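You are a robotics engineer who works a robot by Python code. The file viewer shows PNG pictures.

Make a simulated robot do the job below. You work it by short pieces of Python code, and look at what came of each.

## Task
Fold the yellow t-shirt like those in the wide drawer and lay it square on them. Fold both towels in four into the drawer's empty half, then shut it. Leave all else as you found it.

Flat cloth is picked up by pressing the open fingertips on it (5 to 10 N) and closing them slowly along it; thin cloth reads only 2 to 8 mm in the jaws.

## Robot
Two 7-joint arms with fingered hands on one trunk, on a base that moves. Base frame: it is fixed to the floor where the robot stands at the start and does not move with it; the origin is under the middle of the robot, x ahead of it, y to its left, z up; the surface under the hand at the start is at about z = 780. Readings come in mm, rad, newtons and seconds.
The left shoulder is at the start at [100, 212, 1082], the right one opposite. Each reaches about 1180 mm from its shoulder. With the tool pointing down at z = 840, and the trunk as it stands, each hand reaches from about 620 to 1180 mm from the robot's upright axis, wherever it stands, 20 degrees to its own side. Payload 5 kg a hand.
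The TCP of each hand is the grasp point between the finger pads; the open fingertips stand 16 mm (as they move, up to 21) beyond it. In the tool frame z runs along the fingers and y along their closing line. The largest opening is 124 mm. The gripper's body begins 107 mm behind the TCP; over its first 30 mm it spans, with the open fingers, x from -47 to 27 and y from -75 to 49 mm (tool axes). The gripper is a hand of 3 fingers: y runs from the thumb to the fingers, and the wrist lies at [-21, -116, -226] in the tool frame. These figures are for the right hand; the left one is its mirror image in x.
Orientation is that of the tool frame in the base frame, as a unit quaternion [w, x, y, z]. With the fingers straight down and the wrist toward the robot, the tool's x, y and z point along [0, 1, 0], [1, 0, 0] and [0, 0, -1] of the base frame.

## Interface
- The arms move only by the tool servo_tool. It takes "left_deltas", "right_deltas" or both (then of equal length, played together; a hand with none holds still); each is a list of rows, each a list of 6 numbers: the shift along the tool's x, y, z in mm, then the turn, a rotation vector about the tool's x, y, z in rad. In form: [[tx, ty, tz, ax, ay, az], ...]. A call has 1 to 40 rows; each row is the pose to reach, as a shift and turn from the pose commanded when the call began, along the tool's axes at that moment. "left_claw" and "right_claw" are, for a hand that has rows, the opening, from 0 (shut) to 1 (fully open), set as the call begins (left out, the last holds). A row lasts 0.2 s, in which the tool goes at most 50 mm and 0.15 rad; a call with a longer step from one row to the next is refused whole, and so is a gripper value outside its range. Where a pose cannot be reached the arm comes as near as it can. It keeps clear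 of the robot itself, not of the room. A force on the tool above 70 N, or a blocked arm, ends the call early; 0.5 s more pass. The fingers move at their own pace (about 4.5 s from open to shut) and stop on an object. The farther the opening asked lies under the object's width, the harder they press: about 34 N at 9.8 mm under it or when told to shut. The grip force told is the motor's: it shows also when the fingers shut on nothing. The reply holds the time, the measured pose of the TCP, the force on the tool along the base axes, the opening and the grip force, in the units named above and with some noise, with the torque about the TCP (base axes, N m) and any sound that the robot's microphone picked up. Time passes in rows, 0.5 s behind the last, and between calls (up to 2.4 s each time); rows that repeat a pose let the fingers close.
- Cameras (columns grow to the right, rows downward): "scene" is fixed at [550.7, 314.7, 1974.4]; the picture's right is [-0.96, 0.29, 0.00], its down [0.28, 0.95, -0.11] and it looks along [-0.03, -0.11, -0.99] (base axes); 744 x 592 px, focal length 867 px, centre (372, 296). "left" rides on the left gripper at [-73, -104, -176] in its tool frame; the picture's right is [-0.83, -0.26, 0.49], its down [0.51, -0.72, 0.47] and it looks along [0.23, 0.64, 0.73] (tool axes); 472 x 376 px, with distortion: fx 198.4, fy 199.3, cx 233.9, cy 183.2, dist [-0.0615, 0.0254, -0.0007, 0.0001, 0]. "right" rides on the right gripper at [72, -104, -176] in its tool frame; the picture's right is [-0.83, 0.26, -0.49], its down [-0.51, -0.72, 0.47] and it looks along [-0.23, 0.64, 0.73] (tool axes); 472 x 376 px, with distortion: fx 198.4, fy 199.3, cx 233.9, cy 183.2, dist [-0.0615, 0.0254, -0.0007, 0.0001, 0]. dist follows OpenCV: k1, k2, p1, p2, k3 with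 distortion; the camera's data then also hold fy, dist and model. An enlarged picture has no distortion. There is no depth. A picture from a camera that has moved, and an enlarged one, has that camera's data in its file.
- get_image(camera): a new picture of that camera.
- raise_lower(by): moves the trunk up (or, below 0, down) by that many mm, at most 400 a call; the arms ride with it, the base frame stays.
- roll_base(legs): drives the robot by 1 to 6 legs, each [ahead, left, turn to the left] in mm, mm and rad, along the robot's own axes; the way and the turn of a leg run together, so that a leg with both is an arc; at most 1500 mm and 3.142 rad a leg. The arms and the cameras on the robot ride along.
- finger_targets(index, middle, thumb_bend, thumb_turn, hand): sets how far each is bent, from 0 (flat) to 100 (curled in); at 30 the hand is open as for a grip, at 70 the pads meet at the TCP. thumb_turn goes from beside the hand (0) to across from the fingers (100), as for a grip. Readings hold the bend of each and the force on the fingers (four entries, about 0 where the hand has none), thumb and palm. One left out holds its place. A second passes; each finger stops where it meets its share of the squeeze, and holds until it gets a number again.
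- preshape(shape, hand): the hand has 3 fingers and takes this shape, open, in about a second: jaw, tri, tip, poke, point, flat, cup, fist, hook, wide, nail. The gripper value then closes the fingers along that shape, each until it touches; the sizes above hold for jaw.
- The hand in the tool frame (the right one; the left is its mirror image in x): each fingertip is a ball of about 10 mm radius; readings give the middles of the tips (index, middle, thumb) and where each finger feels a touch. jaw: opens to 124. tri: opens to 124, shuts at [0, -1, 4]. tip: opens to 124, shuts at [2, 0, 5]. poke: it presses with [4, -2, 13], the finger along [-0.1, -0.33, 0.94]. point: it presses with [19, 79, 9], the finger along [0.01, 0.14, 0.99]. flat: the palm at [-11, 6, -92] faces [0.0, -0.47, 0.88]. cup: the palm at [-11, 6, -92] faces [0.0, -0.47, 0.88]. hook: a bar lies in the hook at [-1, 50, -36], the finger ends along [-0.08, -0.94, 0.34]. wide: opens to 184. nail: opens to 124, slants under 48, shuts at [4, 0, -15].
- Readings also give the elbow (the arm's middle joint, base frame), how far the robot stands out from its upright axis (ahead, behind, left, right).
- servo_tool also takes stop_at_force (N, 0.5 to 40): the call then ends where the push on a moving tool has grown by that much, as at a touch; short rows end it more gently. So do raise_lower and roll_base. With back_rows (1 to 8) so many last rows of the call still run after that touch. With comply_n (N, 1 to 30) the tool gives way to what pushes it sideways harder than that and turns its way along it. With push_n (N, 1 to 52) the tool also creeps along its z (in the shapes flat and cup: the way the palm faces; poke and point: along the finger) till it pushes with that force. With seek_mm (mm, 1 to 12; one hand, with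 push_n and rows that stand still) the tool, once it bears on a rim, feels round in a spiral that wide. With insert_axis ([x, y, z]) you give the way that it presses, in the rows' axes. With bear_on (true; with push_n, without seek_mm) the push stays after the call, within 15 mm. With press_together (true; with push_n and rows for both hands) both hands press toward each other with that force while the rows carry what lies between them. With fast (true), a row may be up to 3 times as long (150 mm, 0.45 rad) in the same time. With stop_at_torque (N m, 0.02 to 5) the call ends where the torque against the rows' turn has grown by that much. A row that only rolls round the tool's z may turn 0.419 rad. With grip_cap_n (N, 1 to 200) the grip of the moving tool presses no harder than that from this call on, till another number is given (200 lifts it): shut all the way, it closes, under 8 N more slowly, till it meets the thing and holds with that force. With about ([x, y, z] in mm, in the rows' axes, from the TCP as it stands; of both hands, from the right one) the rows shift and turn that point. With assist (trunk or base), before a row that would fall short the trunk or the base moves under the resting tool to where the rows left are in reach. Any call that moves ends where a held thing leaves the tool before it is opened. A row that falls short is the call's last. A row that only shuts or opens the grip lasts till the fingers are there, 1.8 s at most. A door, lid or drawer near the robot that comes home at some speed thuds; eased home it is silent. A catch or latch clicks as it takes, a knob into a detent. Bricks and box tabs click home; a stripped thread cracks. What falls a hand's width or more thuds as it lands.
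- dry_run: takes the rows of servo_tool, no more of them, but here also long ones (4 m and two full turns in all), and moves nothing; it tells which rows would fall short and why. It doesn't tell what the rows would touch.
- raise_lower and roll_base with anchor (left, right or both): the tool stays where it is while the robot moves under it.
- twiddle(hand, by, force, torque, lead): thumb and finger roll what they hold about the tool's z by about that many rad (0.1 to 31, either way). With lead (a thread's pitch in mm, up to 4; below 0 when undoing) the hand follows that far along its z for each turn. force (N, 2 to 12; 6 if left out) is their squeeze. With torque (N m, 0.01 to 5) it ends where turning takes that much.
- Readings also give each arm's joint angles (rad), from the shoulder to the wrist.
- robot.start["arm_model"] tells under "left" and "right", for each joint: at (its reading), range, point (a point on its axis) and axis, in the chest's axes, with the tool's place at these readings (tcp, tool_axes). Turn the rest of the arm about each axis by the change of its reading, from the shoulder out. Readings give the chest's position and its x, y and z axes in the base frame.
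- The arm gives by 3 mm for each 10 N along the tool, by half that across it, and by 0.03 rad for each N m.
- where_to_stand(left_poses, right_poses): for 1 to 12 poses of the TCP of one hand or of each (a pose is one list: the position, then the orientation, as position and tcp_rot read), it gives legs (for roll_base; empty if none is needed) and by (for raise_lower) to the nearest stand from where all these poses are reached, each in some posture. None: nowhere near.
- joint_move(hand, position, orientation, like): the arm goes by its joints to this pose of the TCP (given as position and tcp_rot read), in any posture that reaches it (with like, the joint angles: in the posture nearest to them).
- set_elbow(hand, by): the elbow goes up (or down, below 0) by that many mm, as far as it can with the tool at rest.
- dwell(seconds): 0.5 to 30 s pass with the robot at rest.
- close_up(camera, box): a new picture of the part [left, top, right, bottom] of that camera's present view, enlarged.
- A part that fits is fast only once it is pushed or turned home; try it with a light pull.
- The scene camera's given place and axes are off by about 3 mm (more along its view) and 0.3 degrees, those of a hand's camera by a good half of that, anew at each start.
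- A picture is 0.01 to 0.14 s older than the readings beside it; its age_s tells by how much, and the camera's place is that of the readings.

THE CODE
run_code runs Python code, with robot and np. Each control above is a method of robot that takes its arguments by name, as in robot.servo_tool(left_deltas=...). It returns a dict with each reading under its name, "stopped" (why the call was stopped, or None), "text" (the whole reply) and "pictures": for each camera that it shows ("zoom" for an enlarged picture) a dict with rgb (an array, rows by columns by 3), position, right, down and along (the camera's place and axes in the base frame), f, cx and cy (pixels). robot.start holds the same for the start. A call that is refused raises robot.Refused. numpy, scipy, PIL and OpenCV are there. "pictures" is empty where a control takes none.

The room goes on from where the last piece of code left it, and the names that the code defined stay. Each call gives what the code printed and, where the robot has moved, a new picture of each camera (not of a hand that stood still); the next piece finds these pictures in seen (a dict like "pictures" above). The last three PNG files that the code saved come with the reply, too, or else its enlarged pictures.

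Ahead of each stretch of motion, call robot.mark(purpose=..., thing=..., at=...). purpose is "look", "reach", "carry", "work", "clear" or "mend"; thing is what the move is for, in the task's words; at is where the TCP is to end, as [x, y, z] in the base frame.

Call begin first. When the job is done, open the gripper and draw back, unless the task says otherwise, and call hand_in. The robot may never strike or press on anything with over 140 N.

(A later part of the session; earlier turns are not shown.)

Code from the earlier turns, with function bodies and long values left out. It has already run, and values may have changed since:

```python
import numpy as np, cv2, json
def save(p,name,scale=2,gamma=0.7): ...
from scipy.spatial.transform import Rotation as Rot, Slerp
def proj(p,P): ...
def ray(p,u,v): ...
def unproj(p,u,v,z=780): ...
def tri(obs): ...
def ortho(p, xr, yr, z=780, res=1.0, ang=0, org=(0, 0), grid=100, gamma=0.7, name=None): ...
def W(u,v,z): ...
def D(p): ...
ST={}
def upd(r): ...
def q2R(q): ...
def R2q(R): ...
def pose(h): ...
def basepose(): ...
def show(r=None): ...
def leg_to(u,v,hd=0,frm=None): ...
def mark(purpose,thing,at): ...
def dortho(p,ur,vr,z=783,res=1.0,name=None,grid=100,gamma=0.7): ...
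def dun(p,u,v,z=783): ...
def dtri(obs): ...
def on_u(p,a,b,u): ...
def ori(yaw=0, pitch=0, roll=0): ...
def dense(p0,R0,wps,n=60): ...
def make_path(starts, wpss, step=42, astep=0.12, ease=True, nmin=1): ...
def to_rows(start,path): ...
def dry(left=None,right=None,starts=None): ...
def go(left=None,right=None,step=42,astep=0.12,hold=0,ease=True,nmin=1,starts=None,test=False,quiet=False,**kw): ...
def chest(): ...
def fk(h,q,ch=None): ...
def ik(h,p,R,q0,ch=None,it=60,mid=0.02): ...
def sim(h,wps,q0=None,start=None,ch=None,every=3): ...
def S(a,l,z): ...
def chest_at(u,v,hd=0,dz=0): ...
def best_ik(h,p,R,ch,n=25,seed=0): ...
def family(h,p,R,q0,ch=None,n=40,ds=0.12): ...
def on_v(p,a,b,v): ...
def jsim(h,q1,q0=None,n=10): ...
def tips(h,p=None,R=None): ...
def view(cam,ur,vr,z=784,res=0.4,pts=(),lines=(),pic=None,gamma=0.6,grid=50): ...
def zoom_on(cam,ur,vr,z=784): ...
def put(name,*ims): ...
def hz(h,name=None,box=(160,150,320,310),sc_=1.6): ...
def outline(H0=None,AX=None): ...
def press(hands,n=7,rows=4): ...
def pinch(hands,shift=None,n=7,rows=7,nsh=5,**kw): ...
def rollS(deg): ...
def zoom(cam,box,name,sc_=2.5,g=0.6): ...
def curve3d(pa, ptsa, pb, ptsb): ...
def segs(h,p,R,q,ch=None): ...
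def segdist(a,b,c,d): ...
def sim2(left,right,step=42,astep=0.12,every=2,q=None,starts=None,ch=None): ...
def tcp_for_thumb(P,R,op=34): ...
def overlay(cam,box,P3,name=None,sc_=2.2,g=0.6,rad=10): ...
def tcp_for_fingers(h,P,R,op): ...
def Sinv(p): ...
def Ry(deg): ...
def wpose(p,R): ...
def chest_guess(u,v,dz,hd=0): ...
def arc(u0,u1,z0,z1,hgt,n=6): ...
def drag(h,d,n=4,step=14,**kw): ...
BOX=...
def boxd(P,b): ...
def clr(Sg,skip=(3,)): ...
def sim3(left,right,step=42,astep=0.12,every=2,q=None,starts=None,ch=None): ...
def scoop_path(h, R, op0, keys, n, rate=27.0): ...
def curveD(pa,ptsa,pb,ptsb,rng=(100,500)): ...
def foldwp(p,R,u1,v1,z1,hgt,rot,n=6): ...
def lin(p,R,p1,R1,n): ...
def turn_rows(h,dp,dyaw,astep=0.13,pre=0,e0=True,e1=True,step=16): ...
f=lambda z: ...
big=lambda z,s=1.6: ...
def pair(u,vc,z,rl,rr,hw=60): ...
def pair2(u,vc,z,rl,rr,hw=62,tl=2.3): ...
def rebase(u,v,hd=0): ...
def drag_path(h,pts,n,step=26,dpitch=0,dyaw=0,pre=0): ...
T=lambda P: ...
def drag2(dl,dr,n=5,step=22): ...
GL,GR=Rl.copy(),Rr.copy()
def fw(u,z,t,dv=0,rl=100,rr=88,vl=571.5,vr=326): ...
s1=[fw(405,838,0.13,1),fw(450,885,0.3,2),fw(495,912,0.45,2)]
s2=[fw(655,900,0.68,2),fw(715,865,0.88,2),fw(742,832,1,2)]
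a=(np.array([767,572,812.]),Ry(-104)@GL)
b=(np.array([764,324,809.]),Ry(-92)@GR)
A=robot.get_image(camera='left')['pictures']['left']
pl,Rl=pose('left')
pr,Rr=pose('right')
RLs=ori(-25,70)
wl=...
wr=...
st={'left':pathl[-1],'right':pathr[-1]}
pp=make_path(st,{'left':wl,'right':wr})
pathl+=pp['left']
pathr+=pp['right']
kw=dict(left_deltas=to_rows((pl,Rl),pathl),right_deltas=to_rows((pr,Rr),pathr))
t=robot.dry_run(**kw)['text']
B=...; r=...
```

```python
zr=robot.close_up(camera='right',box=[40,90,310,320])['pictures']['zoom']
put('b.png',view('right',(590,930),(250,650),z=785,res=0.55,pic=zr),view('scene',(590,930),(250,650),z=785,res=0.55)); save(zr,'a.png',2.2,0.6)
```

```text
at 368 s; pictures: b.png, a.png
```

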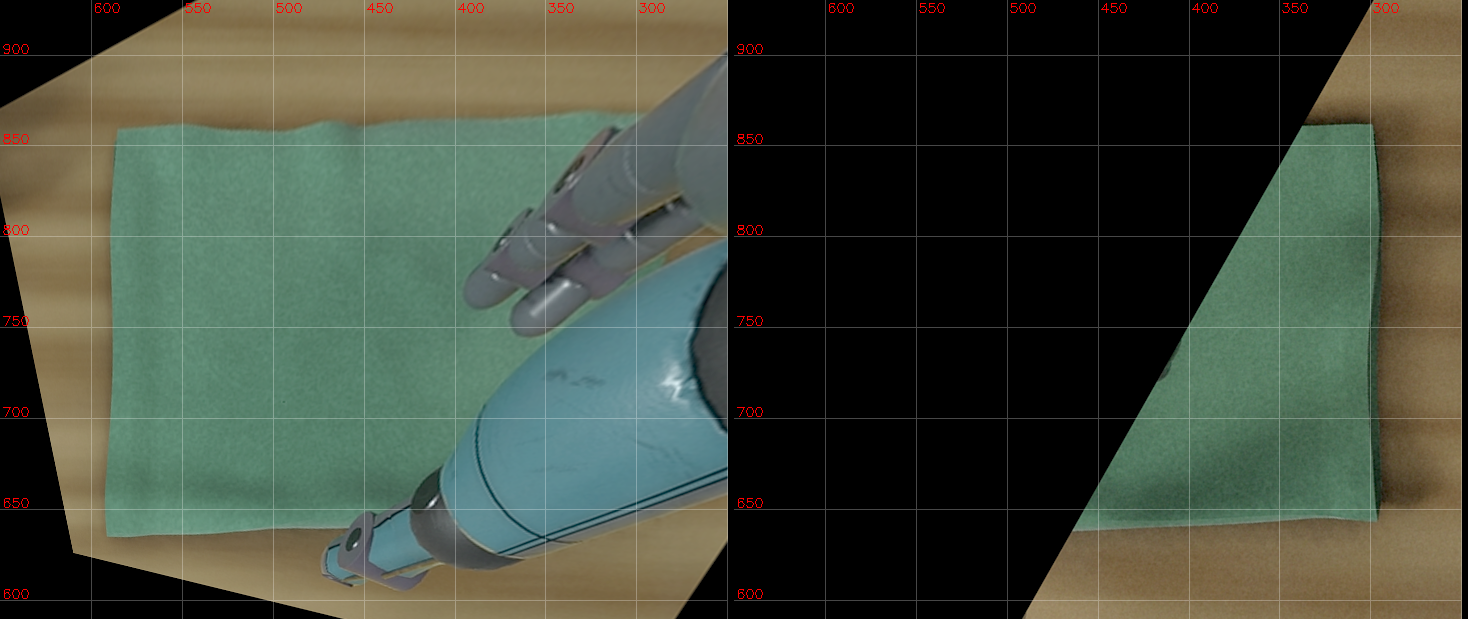

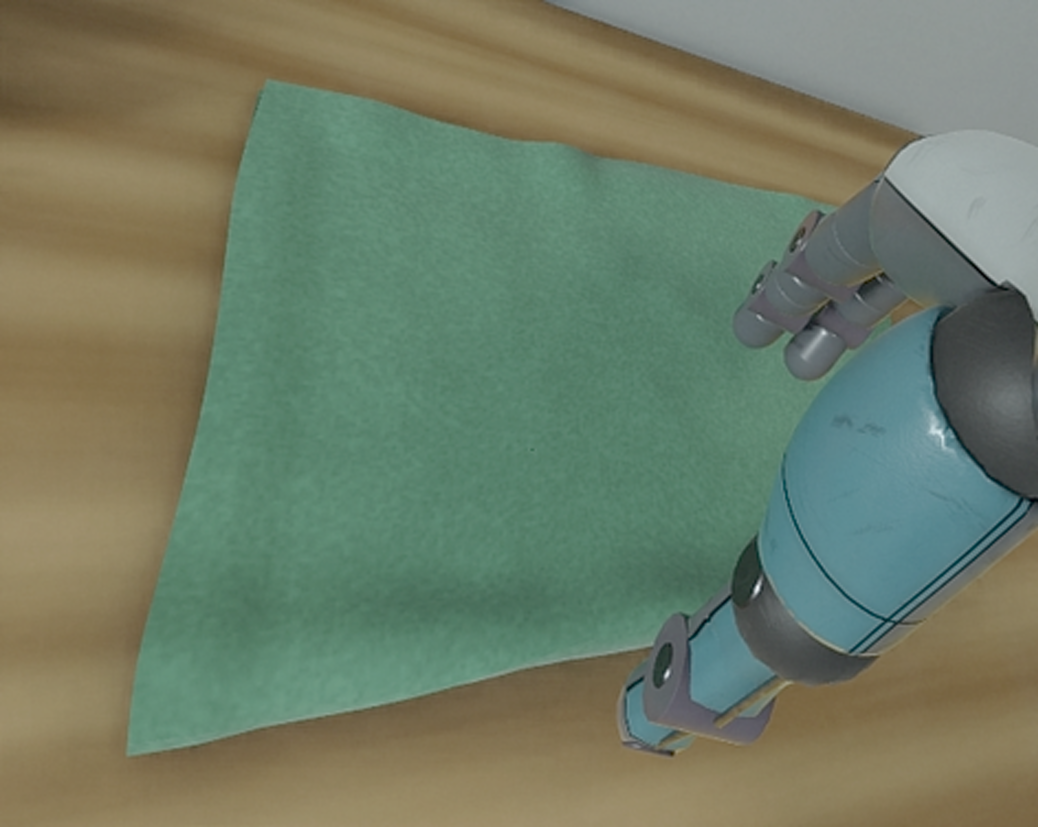

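```python
RRp=ori(-30,2.3)
r=go(right=[(np.array([740,445,822.]),RRp),(np.array([751,444,801.]),RRp)],step=30,quiet=True)
r=press(['right'],n=5,rows=4); print(pose('right')[0].round(1),D(ST['right_force']).round(1),D(ST['right_torque']).round(2))
mark('work','green towel (turn it on the table)',(492,440,797))
rows=turn_rows('right',(-195,-4,0),90,step=18)
r=upd(robot.servo_tool(right_deltas=rows,push_n=5)); show(r)
B=robot.get_image(camera='right')['pictures']['right']
put('b.png',view('right',(350,750),(250,650),z=785,res=0.6,pic=B),view('scene',(350,750),(250,650),z=785,res=0.6))
```

```text
[751.5 444.  799.3] [0.9 0.2 4.2] [ 0.01  0.16 -0.07]
stopped: None | sound: []
left p [325.  559.5 825.6] z [ 0.85 -0.4  -0.34] y [ 0.31 -0.15  0.94] F [-0.4  0.3 -0.1] open 94.2 grip 0.0 elb [-104. 1051.  930.] q [ 0.32  0.91 -0.94  2.18 -1.89 -0.83  2.23]
right p [556.8 440.6 798.4] z [ 0.02  0.02 -1.  ] y [0.51 0.86 0.03] F [2.1 1.4 6.2] open 102.6 grip 0.5 elb [ 251.  -29. 1063.] q [ 1.5   0.75 -1.35  1.79  1.18 -0.83 -0.04]
base [-1.46759e+02  4.80934e+02  3.00000e-03] chest [ -95.  481. 1257.] trunk [-442.0, 122.0] t 374.1
at 374 s; pictures: scene, right, b.png
```

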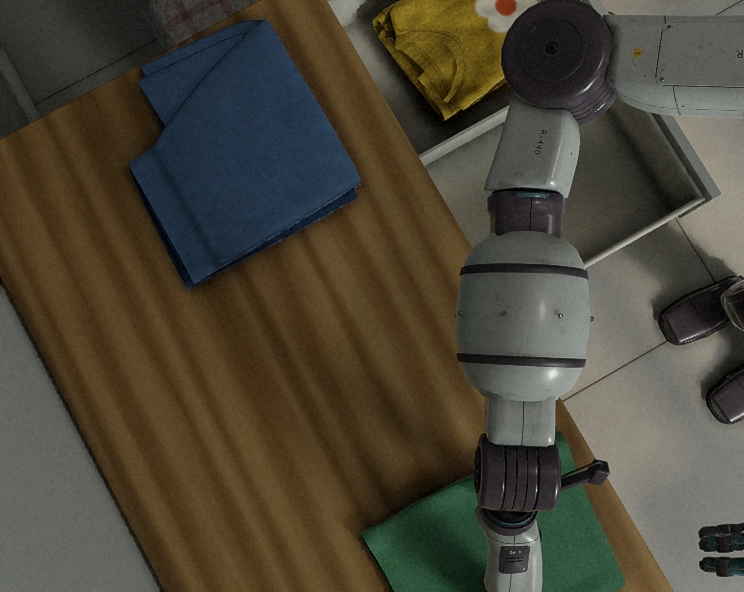

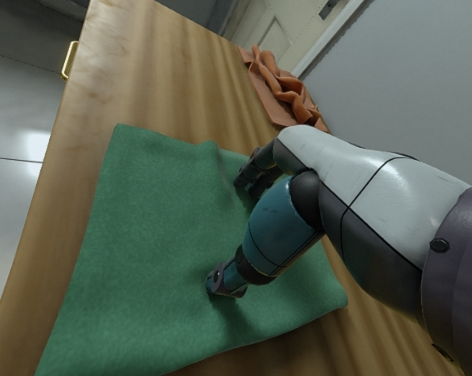

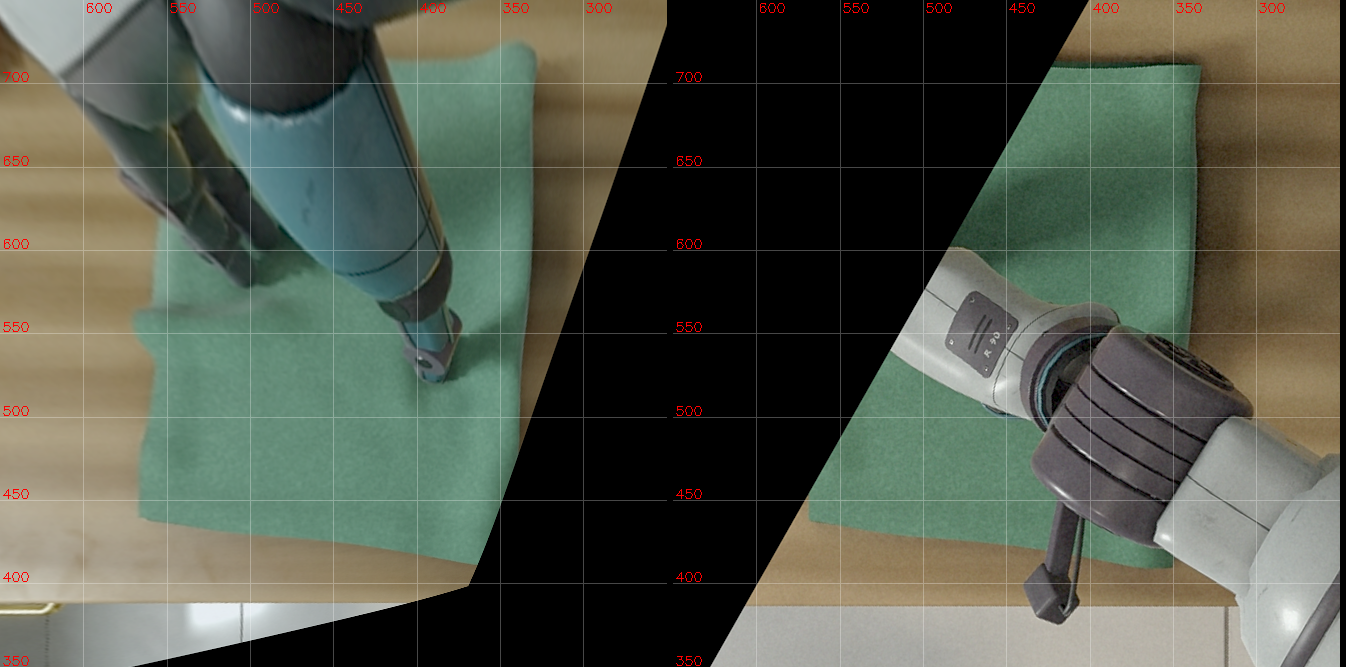

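```python
r=upd(robot.servo_tool(right_deltas=turn_rows('right',(-80,-12,0),6.5,step=16),push_n=5)); show(r)
B=robot.get_image(camera='right')['pictures']['right']; zl=robot.close_up(camera='left',box=[190,150,460,340])['pictures']['zoom']
put('b.png',view('right',(320,700),(280,620),z=785,res=0.6,pic=B),view('scene',(320,700),(280,620),z=785,res=0.6)); save(zl,'a.png',2.2,0.6)
```

```text
stopped: None | sound: []
left p [325.  559.4 825.7] z [ 0.85 -0.4  -0.34] y [ 0.31 -0.15  0.94] F [-0.5  0.4 -0.1] open 94.2 grip 0.1 elb [-104. 1051.  930.] q [ 0.32  0.91 -0.94  2.18 -1.89 -0.83  2.23]
right p [477.1 428.5 798.8] z [ 0.02  0.02 -1.  ] y [0.4  0.91 0.03] F [2.1 0.5 5.6] open 102.8 grip 0.9 elb [ 215.  -66. 1065.] q [ 1.45  0.85 -1.35  1.97  1.18 -0.83 -0.08]
base [-1.46759e+02  4.80934e+02  3.00000e-03] chest [ -95.  481. 1257.] trunk [-442.0, 122.0] t 375.9
at 377 s; pictures: scene, right, b.png, a.png
```

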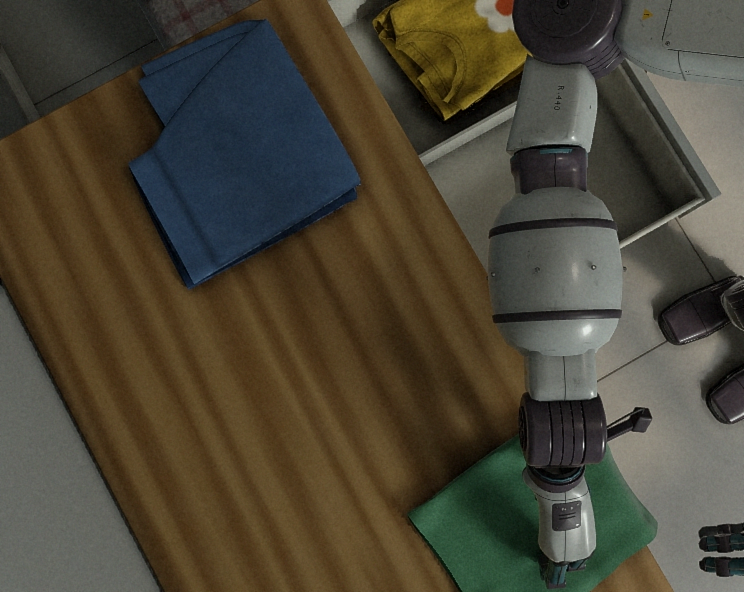

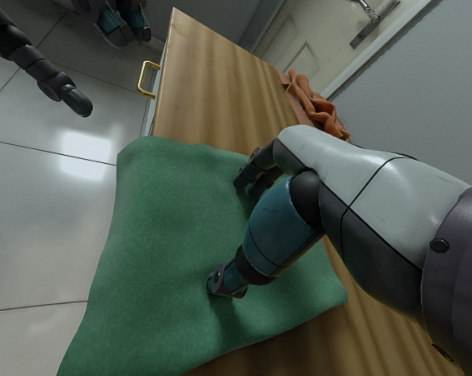

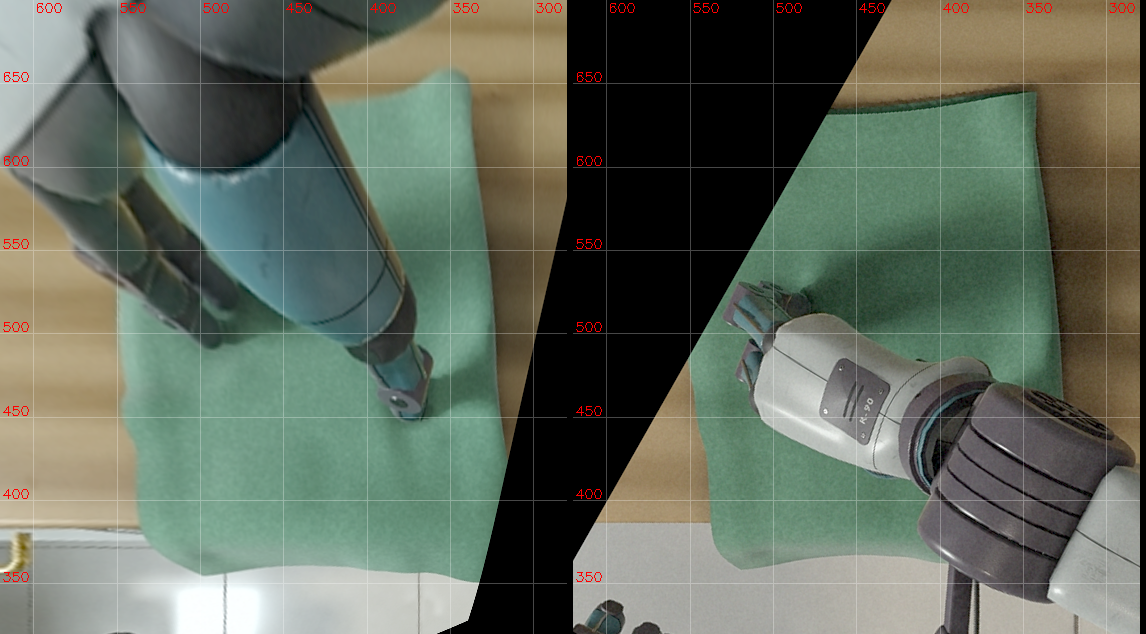

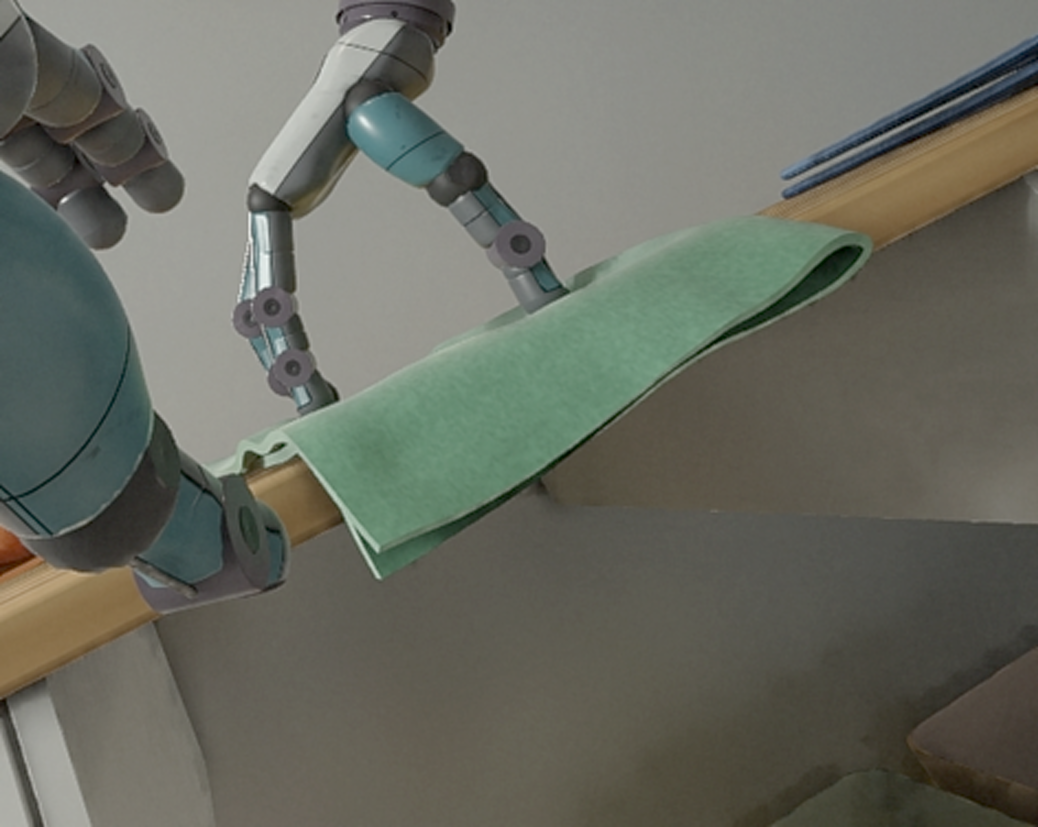

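```python
for u in (345,360,375): print(u,[on_u(zl,x/2.2,y/2.2,u) for x,y in[(380,578),(378,550),(470,520),(720,348),(800,312),(870,245)]])
print('edge',on_u(zl,320/2.2,532/2.2,385),on_u(zl,290/2.2,465/2.2,385))
pl,Rl=pose('left'); pr,Rr=pose('right')
RL=ori(-28,72); RR=ori(-2,55)
wl=[(pl+[0,-2,-2],ori(-25,70)),(pl+[0,-8,-8],ori(-26,70)),(pl+[2,-20,-20],ori(-27,71)),(tcp_for_thumb((318,522,730),RL,94),RL),(tcp_for_thumb((335,512,712),RL,94),RL)]
wr=[(pr+[-3,-3,45],ori(60,6)),(np.array([440,370,880.]),ori(28,26)),(np.array([365,342,860.]),ori(4,48)),(tcp_for_thumb((312,340,755),RR,104),RR),(tcp_for_thumb((322,340,735),RR,104),RR)]
q=sim3(wl,wr,every=3); r=go(left=wl,right=wr,test=True)
```

```text
345 [array([345., 531., 742.]), array([345., 528., 748.]), array([345., 499., 743.]), array([345., 399., 752.]), array([345., 368., 750.]), array([345., 330., 758.])]
360 [array([360., 528., 739.]), array([360., 524., 745.]), array([360., 494., 741.]), array([360., 388., 750.]), array([360., 354., 748.]), array([360., 314., 756.])]
375 [array([375., 525., 736.]), array([375., 521., 743.]), array([375., 489., 738.]), array([375., 376., 747.]), array([375., 341., 745.]), array([375., 298., 754.])]
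edge [385. 534. 754.] [385. 533. 776.]
0 gap 119  | l err0 j4:0.33 elb[-101 1052  930] clr108(2 top) | r err0 j4:0.50 elb[ 207  -74 1069] clr81(2 top)
3 gap 128  | l err0 j4:0.34 elb[ -92 1052  930] clr106(2 top) | r err0 j4:0.30 elb[ 144 -113 1061] clr127(2 top)
6 gap 142  | l err0 j4:0.35 elb[ -83 1054  931] clr104(2 top) | r err0 j4:0.15 elb[  67 -133 1030] clr135(2 top)
9 gap 136  | l err0 j4:0.37 elb[ -74 1052  930] clr101(2 top) | r err0 j4:0.05 elb[ -21 -117  970] clr123(2 top)
12 gap 110  | l err0 j4:0.43 elb[ -62 1038  915] clr91(2 top) | r err0 j4:0.12 elb[-132  -60  903] clr68(1 front)
14 gap 82  | l err0 j4:0.53 elb[ -42 1012  891] clr62(2 top) | r err0 j4:0.27 elb[-152  -30  881] clr21(1 front)
15 rows: every row is in reach
left fingertips at the last pose, as now bent (base frame): [[245.0, 556.0, 820.0], [251.0, 581.0, 820.0], [213.0, 574.0, 712.0]]
right fingertips at the last pose, as now bent (base frame): [[306.0, 424.0, 831.0], [311.0, 401.0, 832.0], [239.0, 402.0, 734.0]]
at 377 s; pictures: scene
```

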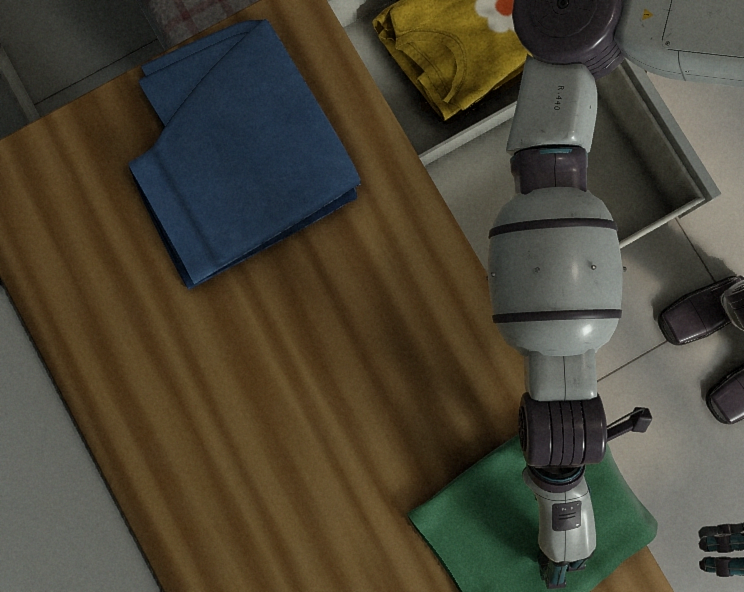

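```python
wr=[(pr+[-3,-3,45],ori(58,8)),(np.array([452,365,878.]),ori(26,30)),(np.array([385,340,865.]),ori(4,50)),(np.array([352,338,835.]),RR),(tcp_for_thumb((314,342,762),RR,104),RR)]
mark('reach','green towel (open side)',(370,340,800))
r=go(left=wl,right=wr,left_claw=94/124,right_claw=105/124)
print(clr(segs('right',*pose('right'),np.array(ST['right_joint angles']))[3]),tips('left')[2].round(),tips('right')[2].round())
zl=robot.close_up(camera='left',box=[170,140,450,330])['pictures']['zoom']; zr=robot.close_up(camera='right',box=[0,130,290,340])['pictures']['zoom']
put('a.png',big(zl),big(zr))
q=sim3(None,[(tcp_for_thumb((335,342,728),RR,104),RR),(tcp_for_thumb((378,342,727),RR,104),RR)],every=1)
```

```text
stopped: None | sound: []
left p [348.9 504.7 768.5] z [ 0.84 -0.44 -0.31] y [ 0.27 -0.14  0.95] F [-0.5  0.3 -0.2] open 95.3 grip 0.0 elb [-76. 999. 877.] q [ 0.42  0.76 -1.02  1.98 -2.03 -0.83  2.35]
right p [345.9 340.6 812.3] z [ 0.82 -0.02 -0.57] y [ 0.57 -0.02  0.82] F [-0.   0.4  0.2] open 107.2 grip 0.0 elb [-155.  -37.  887.] q [ 0.17  0.75 -0.77  2.31 -1.35 -1.02  1.62]
base [-1.46759e+02  4.80934e+02  3.00000e-03] chest [ -95.  481. 1256.] trunk [-442.0, 122.0] t 380.1
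["left joints allow a turn about the tool's z of: [2.793, -3.142]", "right joints allow a turn about the tool's z of: [1.571, -4.712]"]
(np.float64(38.383340861449454), 1, 'front') [337. 511. 712.] [313. 342. 758.]
0 gap 80  | r err0 j4:0.26 elb[-154  -29  880] clr22(1 front)
1 gap 72  | r err0 j4:0.33 elb[-133  -16  866] clr10(1 front)
2 gap 63  | r err0 j4:0.35 elb[-122  -11  860] clr8(1 front)
at 380 s; pictures: scene, right, left, a.png
```

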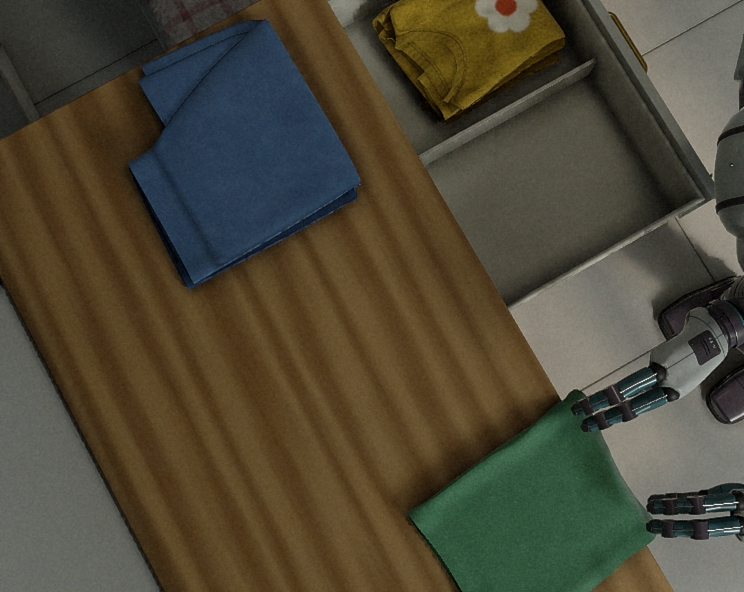

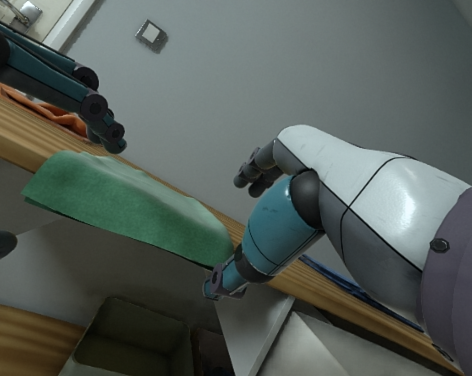

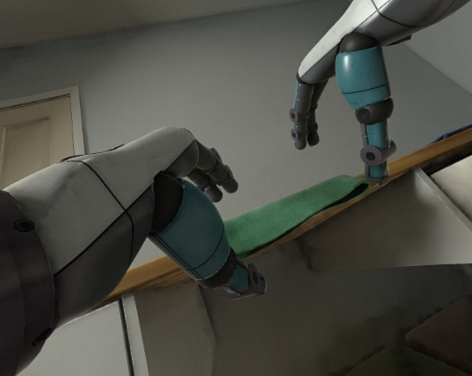

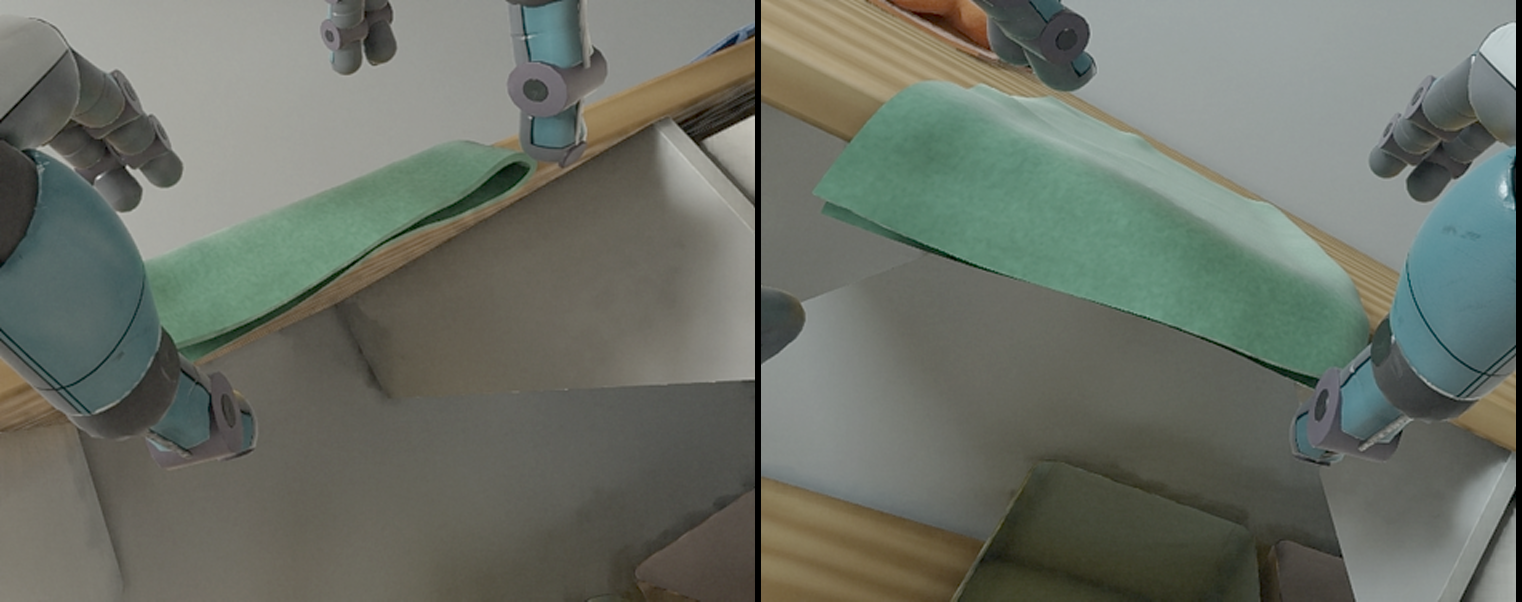

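```python
print([on_u(zr,(x-761)/1.6,y/1.6,355) for x,y in[(823,210),(1100,305),(1315,388)]])
pl,Rl=pose('left'); pr,Rr=pose('right'); tl=tips('left')[2]; tr=tips('right')[2]; RR=ori(-5,52)
n=22
pathl=scoop_path('left',Rl,95,[(0,tl),(3,(388,503,716)),(5,(388,503,730)),(7,(369,503,739)),(9,(361,503,757)),(12,(364,503,777)),(15,(369,503,785))],n)
pathr=scoop_path('right',RR,107,[(0,tr),(2,(332,344,738)),(5,(374,345,736)),(7,(368,345,750)),(10,(362,345,770)),(13,(363,345,784)),(17,(367,345,789))],n)
kw=dict(left_deltas=to_rows((pl,Rl),pathl),right_deltas=to_rows((pr,Rr),pathr))
q=np.array(ST['right_joint angles'])
for p,R in pathr[:8]:
    q,ep,pts,Sg=segs('right',p,R,q); print(p.round(),round(clr(Sg)[0]),end='; ')
print(robot.dry_run(**kw)['text'])
```

```text
[array([355., 521., 743.]), array([355., 429., 751.]), array([355., 335., 756.])]
[357. 340. 795.] 32; [366. 341. 786.] 25; [380. 342. 783.] 20; [396. 342. 780.] 15; [403. 342. 778.] 12; [399. 343. 781.] 14; [394. 343. 788.] 19; [389. 343. 793.] 22; every row is in reach
left fingertips at the last pose, as now bent (base frame): [[266.0, 559.0, 849.0], [272.0, 583.0, 849.0], [233.0, 577.0, 741.0]]
right fingertips at the last pose, as now bent (base frame): [[327.0, 433.0, 846.0], [330.0, 409.0, 846.0], [250.0, 414.0, 748.0]]
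at 380 s; pictures: scene
```

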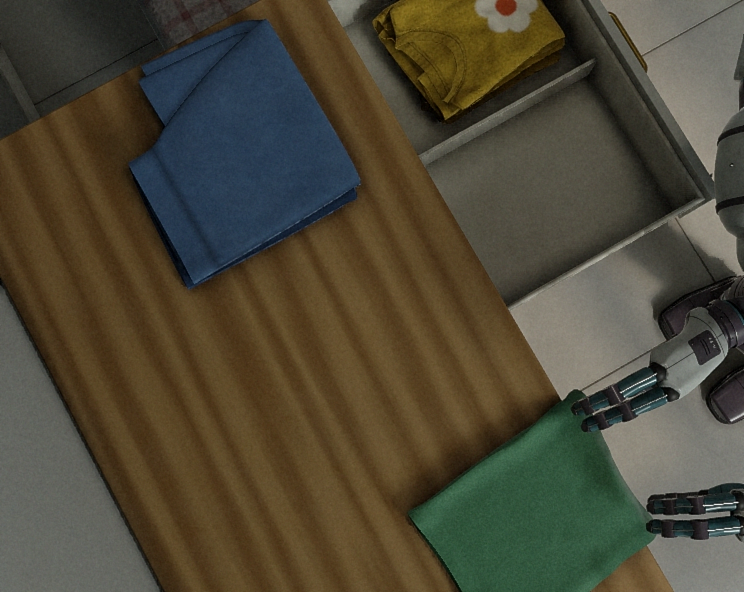

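```python
RR=ori(-5,50)
pathr=scoop_path('right',RR,107,[(0,tr),(2,(332,344,739)),(5,(372,345,737)),(7,(367,345,751)),(10,(361,345,770)),(13,(362,345,784)),(17,(366,345,789))],n)
r=upd(robot.servo_tool(left_deltas=to_rows((pl,Rl),pathl),right_deltas=to_rows((pr,Rr),pathr),left_claw=0,right_claw=0)); show(r)
zl=robot.close_up(camera='left',box=[180,130,450,310])['pictures']['zoom']; zr=robot.close_up(camera='right',box=[0,70,300,300])['pictures']['zoom']
put('a.png',big(zl),big(zr)); put('b.png',view('scene',(300,700),(270,620),z=785,res=0.6))
```

```text
stopped: None | sound: []
left p [370.  503.4 797.5] z [ 0.84 -0.44 -0.31] y [ 0.27 -0.14  0.95] F [-0.4  0.3  0.1] open 0.0 grip 34.4 elb [-66. 999. 880.] q [ 0.44  0.76 -0.99  2.03 -1.96 -0.77  2.3 ]
right p [372.1 344.2 800.3] z [ 0.76 -0.07 -0.64] y [ 0.64 -0.05  0.76] F [0.2 0.5 0.3] open 0.0 grip 34.2 elb [-141.  -10.  864.] q [ 0.22  0.67 -0.75  2.29 -1.18 -1.04  1.46]
base [-1.46759e+02  4.80934e+02  3.00000e-03] chest [ -95.  481. 1257.] trunk [-442.0, 122.0] t 384.6
at 385 s; pictures: scene, right, left, a.png, b.png
```

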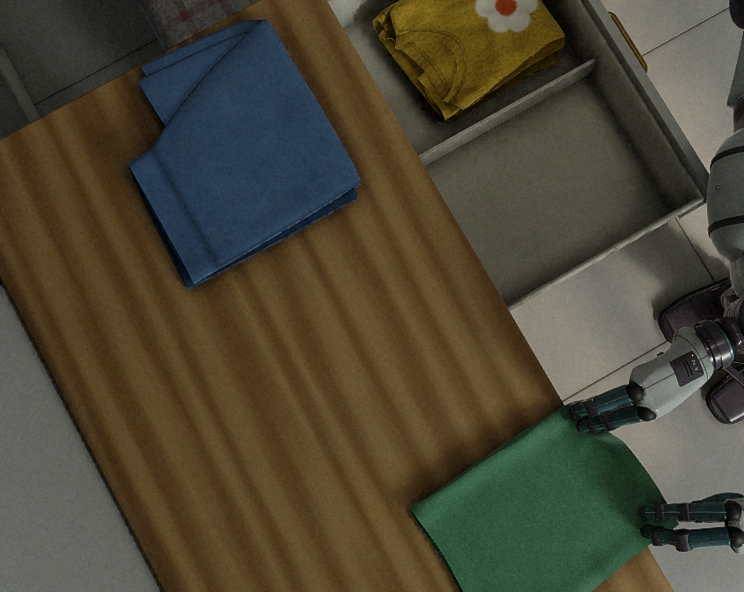

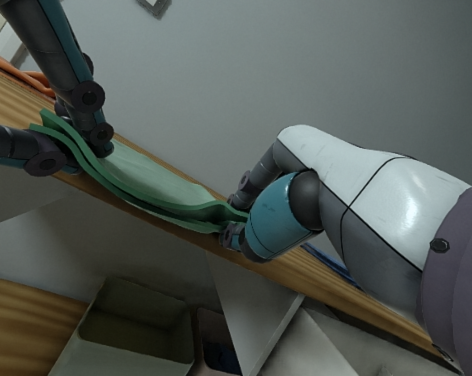

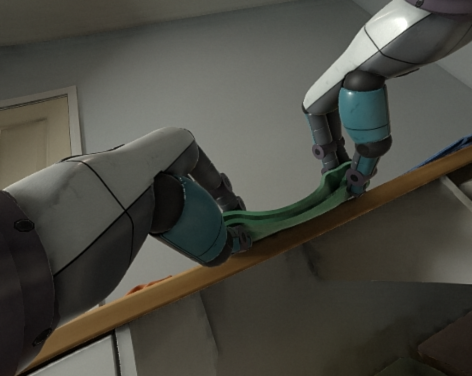

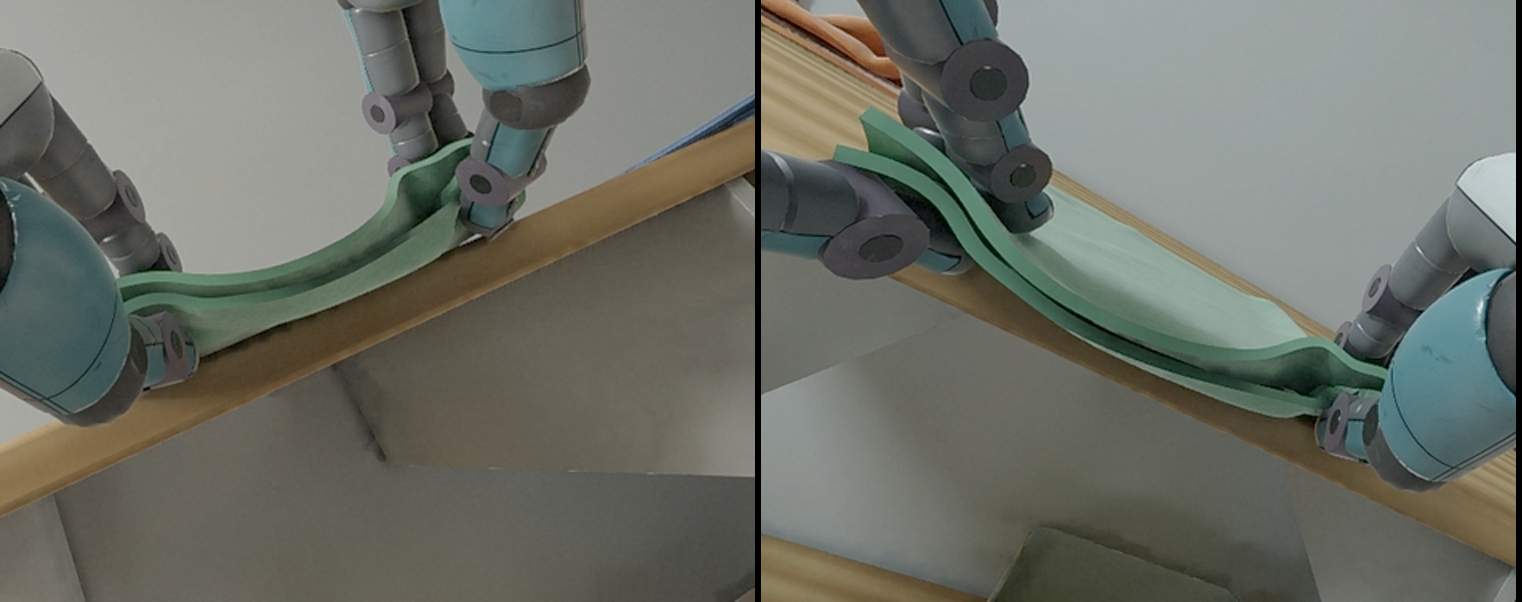

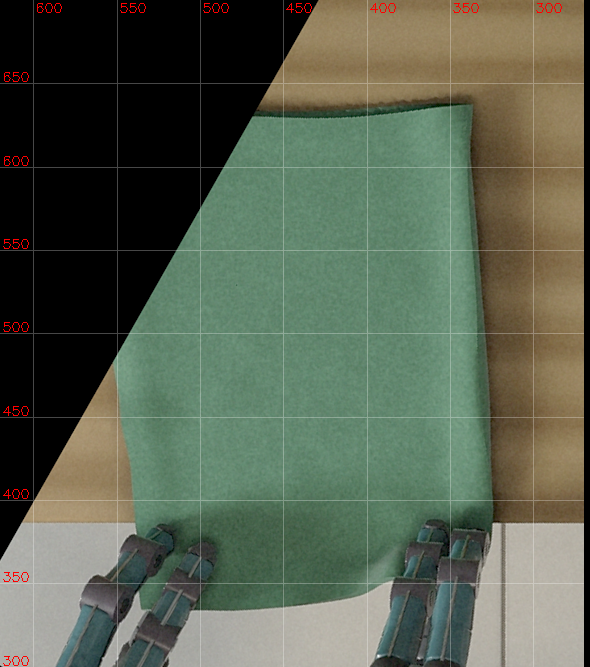

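```python
BOX['div']=((55,-99,610),(388,-91,673)); BOX['lwall']=((50,167,610),(388,178,722))
pl,Rl=pose('left'); pr,Rr=pose('right'); GL,GR=Rl.copy(),Rr.copy()
def tw(R,deg): return R@Rot.from_euler('y',deg,degrees=True).as_matrix()   # twist about the pinch normal (tool y)
def tp(u,vc,z,rl,rr,k=1,hw=80.5): return (np.array([u,vc+hw,z-1.]),Ry(-rl)@tw(GL,6*k)),(np.array([u,vc-hw,z]),Ry(-rr)@tw(GR,9*k))
print([a[1][:,2].round(2) for a in tp(0,0,0,102,82)])
s1=[tp(400,424,850,8,5,0),tp(450,424,930,24,14,.3),tp(510,424,1010,42,26,.7),tp(560,424,1068,52,34)]
wl=[a for a,b in s1]; wr=[b for a,b in s1]
q=sim3(wl,wr,every=3); r=go(left=wl,right=wr,test=True)
c,C=chest(); bu,bv,_=basepose(); d=np.array([-490-bu,40-bv,0]); st={'left':(wl[-1][0]+d,wl[-1][1]),'right':(wr[-1][0]+d,wr[-1][1])}; print(st['left'][0])
s2=[tp(262,20,950,60,40),tp(240,20,898,60,40),tp(205,20,870,58,38),tp(165,20,825,58,38),tp(125,20,780,62,42),tp(115,20,760,70,50),tp(135,20,735,82,62),tp(175,20,705,94,74),tp(222,20,668,102,82)]
q2=sim3([a for a,b in s2],[b for a,b in s2],every=2,q=q,starts=st,ch=(c+d,C))
```

```text
[array([-0.48, -0.35, -0.8 ]), array([-0.52,  0.09, -0.85])]
0 gap 74  | l err0 j4:0.43 elb[ -64 1004  883] clr57(2 top) | r err0 j4:0.18 elb[-132   -9  861] clr49(1 front)
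3 gap 71  | l err0 j4:0.18 elb[   1 1016  902] clr139(2 top) | r err0 j4:0.04 elb[-32   3 851] clr45(1 front)
6 gap 66  | l err0 j4:0.14 elb[ 143 1018  972] clr227(1 top) | r err0 j4:0.08 elb[106  32 873] clr61(1 front)
9 gap 67  | l err0 j4:0.29 elb[ 232  990 1035] clr225(1 top) | r err0 j6:0.26 elb[212  56 930] clr154(1 top)
10 rows: every row is in reach
left fingertips at the last pose, as now bent (base frame): [[438.0, 607.0, 1066.0], [434.0, 633.0, 1058.0], [420.0, 614.0, 1058.0]]
right fingertips at the last pose, as now bent (base frame): [[473.0, 470.0, 1065.0], [475.0, 447.0, 1062.0], [456.0, 457.0, 1060.0]]
[ 216.7590923    63.56626358 1067.        ]
0 gap 67  | l err0 j4:0.34 elb[-116  553 1033] clr340(1 front) | r err0 j6:0.30 elb[-129 -383  930] clr166(1 front)
2 gap 66  | l err0 j4:0.46 elb[-134  562 1020] clr265(2 top) | r err0 j6:0.40 elb[-135 -370  916] clr160(1 front)
4 gap 66  | l err0 j4:0.48 elb[-162  565  992] clr204(2 top) | r err0 j4:0.45 elb[-176 -382  892] clr165(1 front)
6 gap 66  | l err0 j4:0.39 elb[-216  579  963] clr162(2 lwall) | r err0 j4:0.34 elb[-242 -406  869] clr174(1 front)
8 gap 66  | l err0 j4:0.36 elb[-257  585  944] clr92(2 front) | r err0 j4:0.31 elb[-293 -419  857] clr97(2 front)
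10 gap 66  | l err0 j4:0.43 elb[-237  578  948] clr67(2 front) | r err0 j4:0.40 elb[-272 -408  858] clr72(2 front)
12 gap 66  | l err0 j4:0.64 elb[-189  551  953] clr35(2 lwall) | r err0 j6:0.42 elb[-217 -382  867] clr84(2 div)
14 gap 66  | l err0 j6:0.88 elb[-133  497  952] clr-9(2 lwall) | r err0 j6:0.40 elb[-151 -339  888] clr32(2 div)
15 gap 66  | l err0 j6:0.87 elb[-121  481  951] clr-17(2 lwall) | r err0 j6:0.41 elb[-135 -329  895] clr18(2 div)
at 385 s; pictures: scene
```

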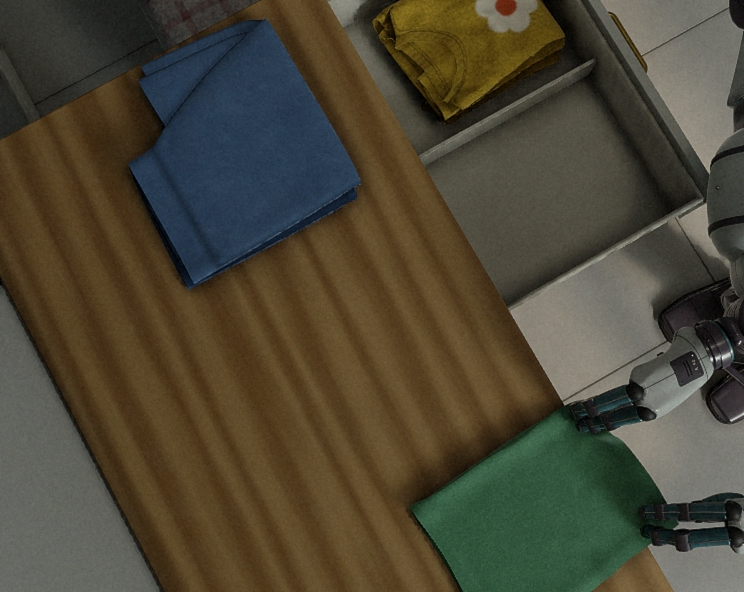

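```python
def tp(u,vc,z,rl,rr,k=1,hw=80.5,du=0): return (np.array([u+du,vc+hw,z-1.]),Ry(-rl)@tw(GL,15*k)),(np.array([u-du,vc-hw,z]),Ry(-rr)@tw(GR,13*k))
s1=[tp(410,424,850,8,4,0),tp(470,424,930,24,12,.2),tp(525,424,1010,42,24,.5),tp(570,424,1068,52,34,.7)]
wl=[a for a,b in s1]; wr=[b for a,b in s1]
r=go(left=wl,right=wr,test=True,step=34)
if 'every row' in r['text']:
    mark('carry','green towel',(260,-50,950))
    r=go(left=wl,right=wr,step=34)
    put('a.png',big(robot.get_image(camera='left')['pictures']['left']),big(robot.get_image(camera='right')['pictures']['right']))
```

```text
11 rows: every row is in reach
left fingertips at the last pose, as now bent (base frame): [[448.0, 610.0, 1066.0], [444.0, 636.0, 1059.0], [430.0, 616.0, 1058.0]]
right fingertips at the last pose, as now bent (base frame): [[483.0, 472.0, 1065.0], [485.0, 449.0, 1062.0], [466.0, 460.0, 1060.0]]
stopped: None | sound: []
left p [ 569.8  503.8 1067.1] z [ 0.33 -0.28 -0.9 ] y [ 0.92 -0.14  0.37] F [-0.3  0.2 -0.6] open 0.0 grip 34.0 elb [ 248.  980. 1043.] q [ 1.42  0.7  -0.91  2.2   0.51 -1.31  1.09]
right p [ 570.6  342.1 1068.7] z [ 0.28  0.09 -0.95] y [ 0.96 -0.06  0.28] F [-0.3  0.4 -0.5] open 0.0 grip 33.8 elb [216.  47. 939.] q [ 1.14  0.52 -0.45  2.22  0.36 -1.72  0.76]
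base [-1.46857e+02  4.80956e+02  3.00000e-03] chest [ -95.  481. 1257.] trunk [-442.0, 122.0] t 387.4
["left joints allow a turn about the tool's z of: [4.014, -0.873]", "right joints allow a turn about the tool's z of: [0.524, -4.189]"]
at 389 s; pictures: scene, right, left, a.png
```

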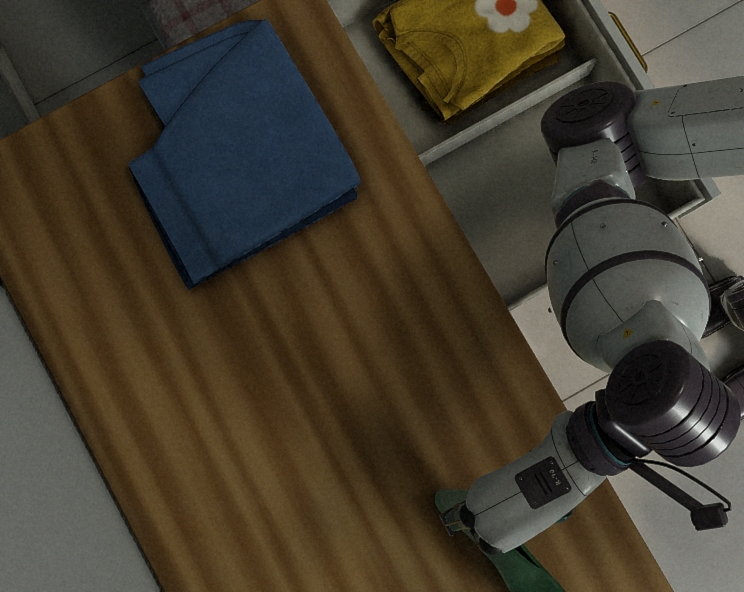

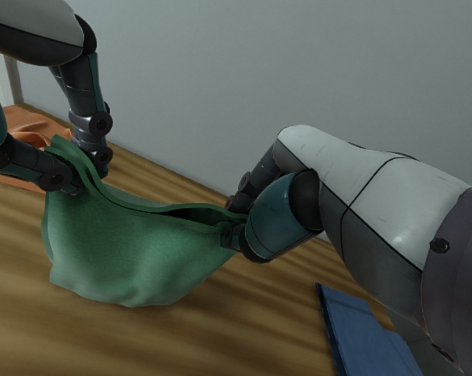

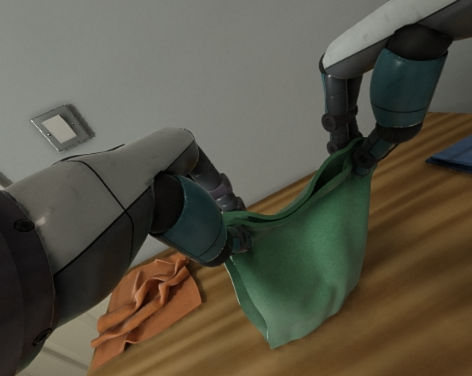

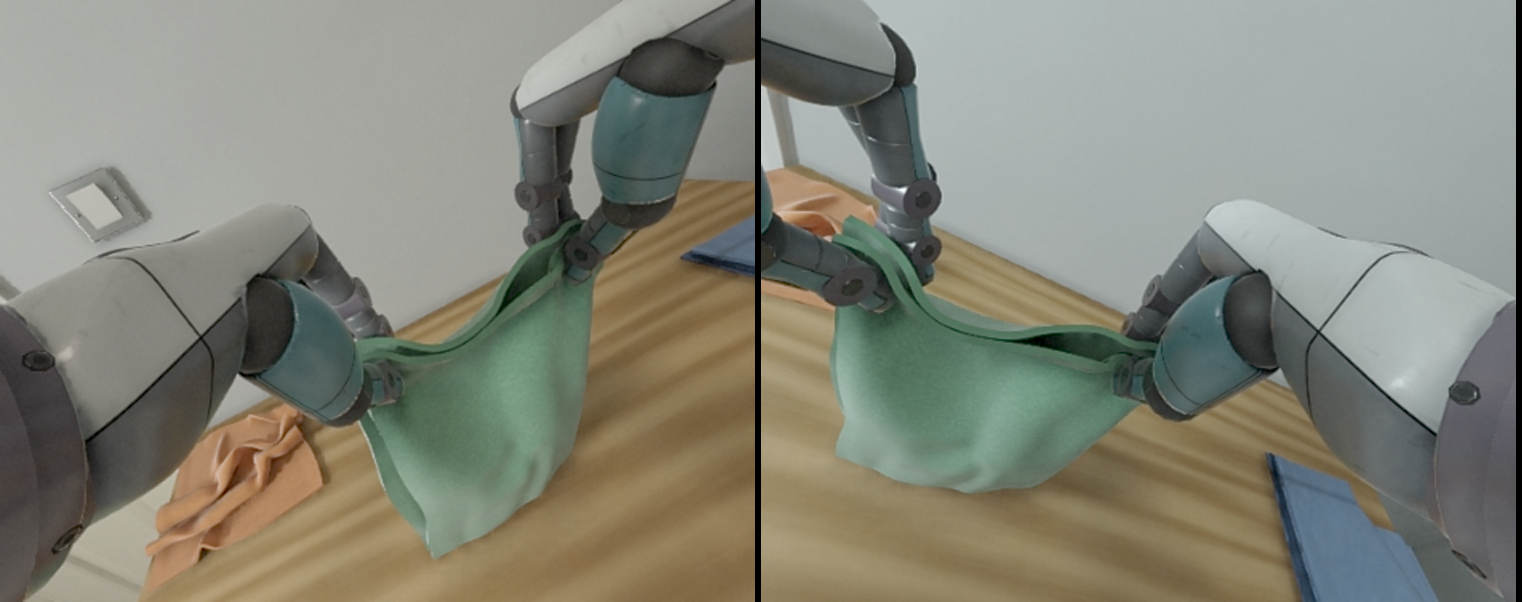

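```python
l1=leg_to(-350,400,0); l2=leg_to(-485,105,0,frm=(-350,400,0))
r=upd(robot.roll_base(legs=[l1,l2])); show(r)
A=robot.get_image(camera='left')['pictures']['left']; B=robot.get_image(camera='right')['pictures']['right']
put('a.png',big(A),big(B))
put('b.png',view('left',(20,420),(-150,220),z=630,res=0.8,pic=A),view('right',(20,420),(-150,220),z=630,res=0.8,pic=B),view('scene',(20,420),(-150,220),z=630,res=0.8))
```

```text
stopped: None | sound: []
left p [ 230.6  130.2 1067. ] z [ 0.32 -0.28 -0.91] y [ 0.92 -0.15  0.37] F [-0.3 -0.  -0.5] open 0.0 grip 34.0 elb [ -89.  608. 1044.] q [ 1.42  0.7  -0.91  2.2   0.51 -1.31  1.08]
right p [ 230.2  -31.7 1068. ] z [ 0.28  0.09 -0.96] y [ 0.96 -0.06  0.27] F [ 0.1  0.5 -0.3] open 0.0 grip 34.1 elb [-125. -324.  940.] q [ 1.14  0.52 -0.45  2.22  0.36 -1.72  0.76]
base [-4.85898e+02  1.12270e+02  2.00000e-03] chest [-434.  111. 1257.] trunk [-442.0, 121.0] t 394.2
at 397 s; pictures: scene, right, left, a.png, b.png
```

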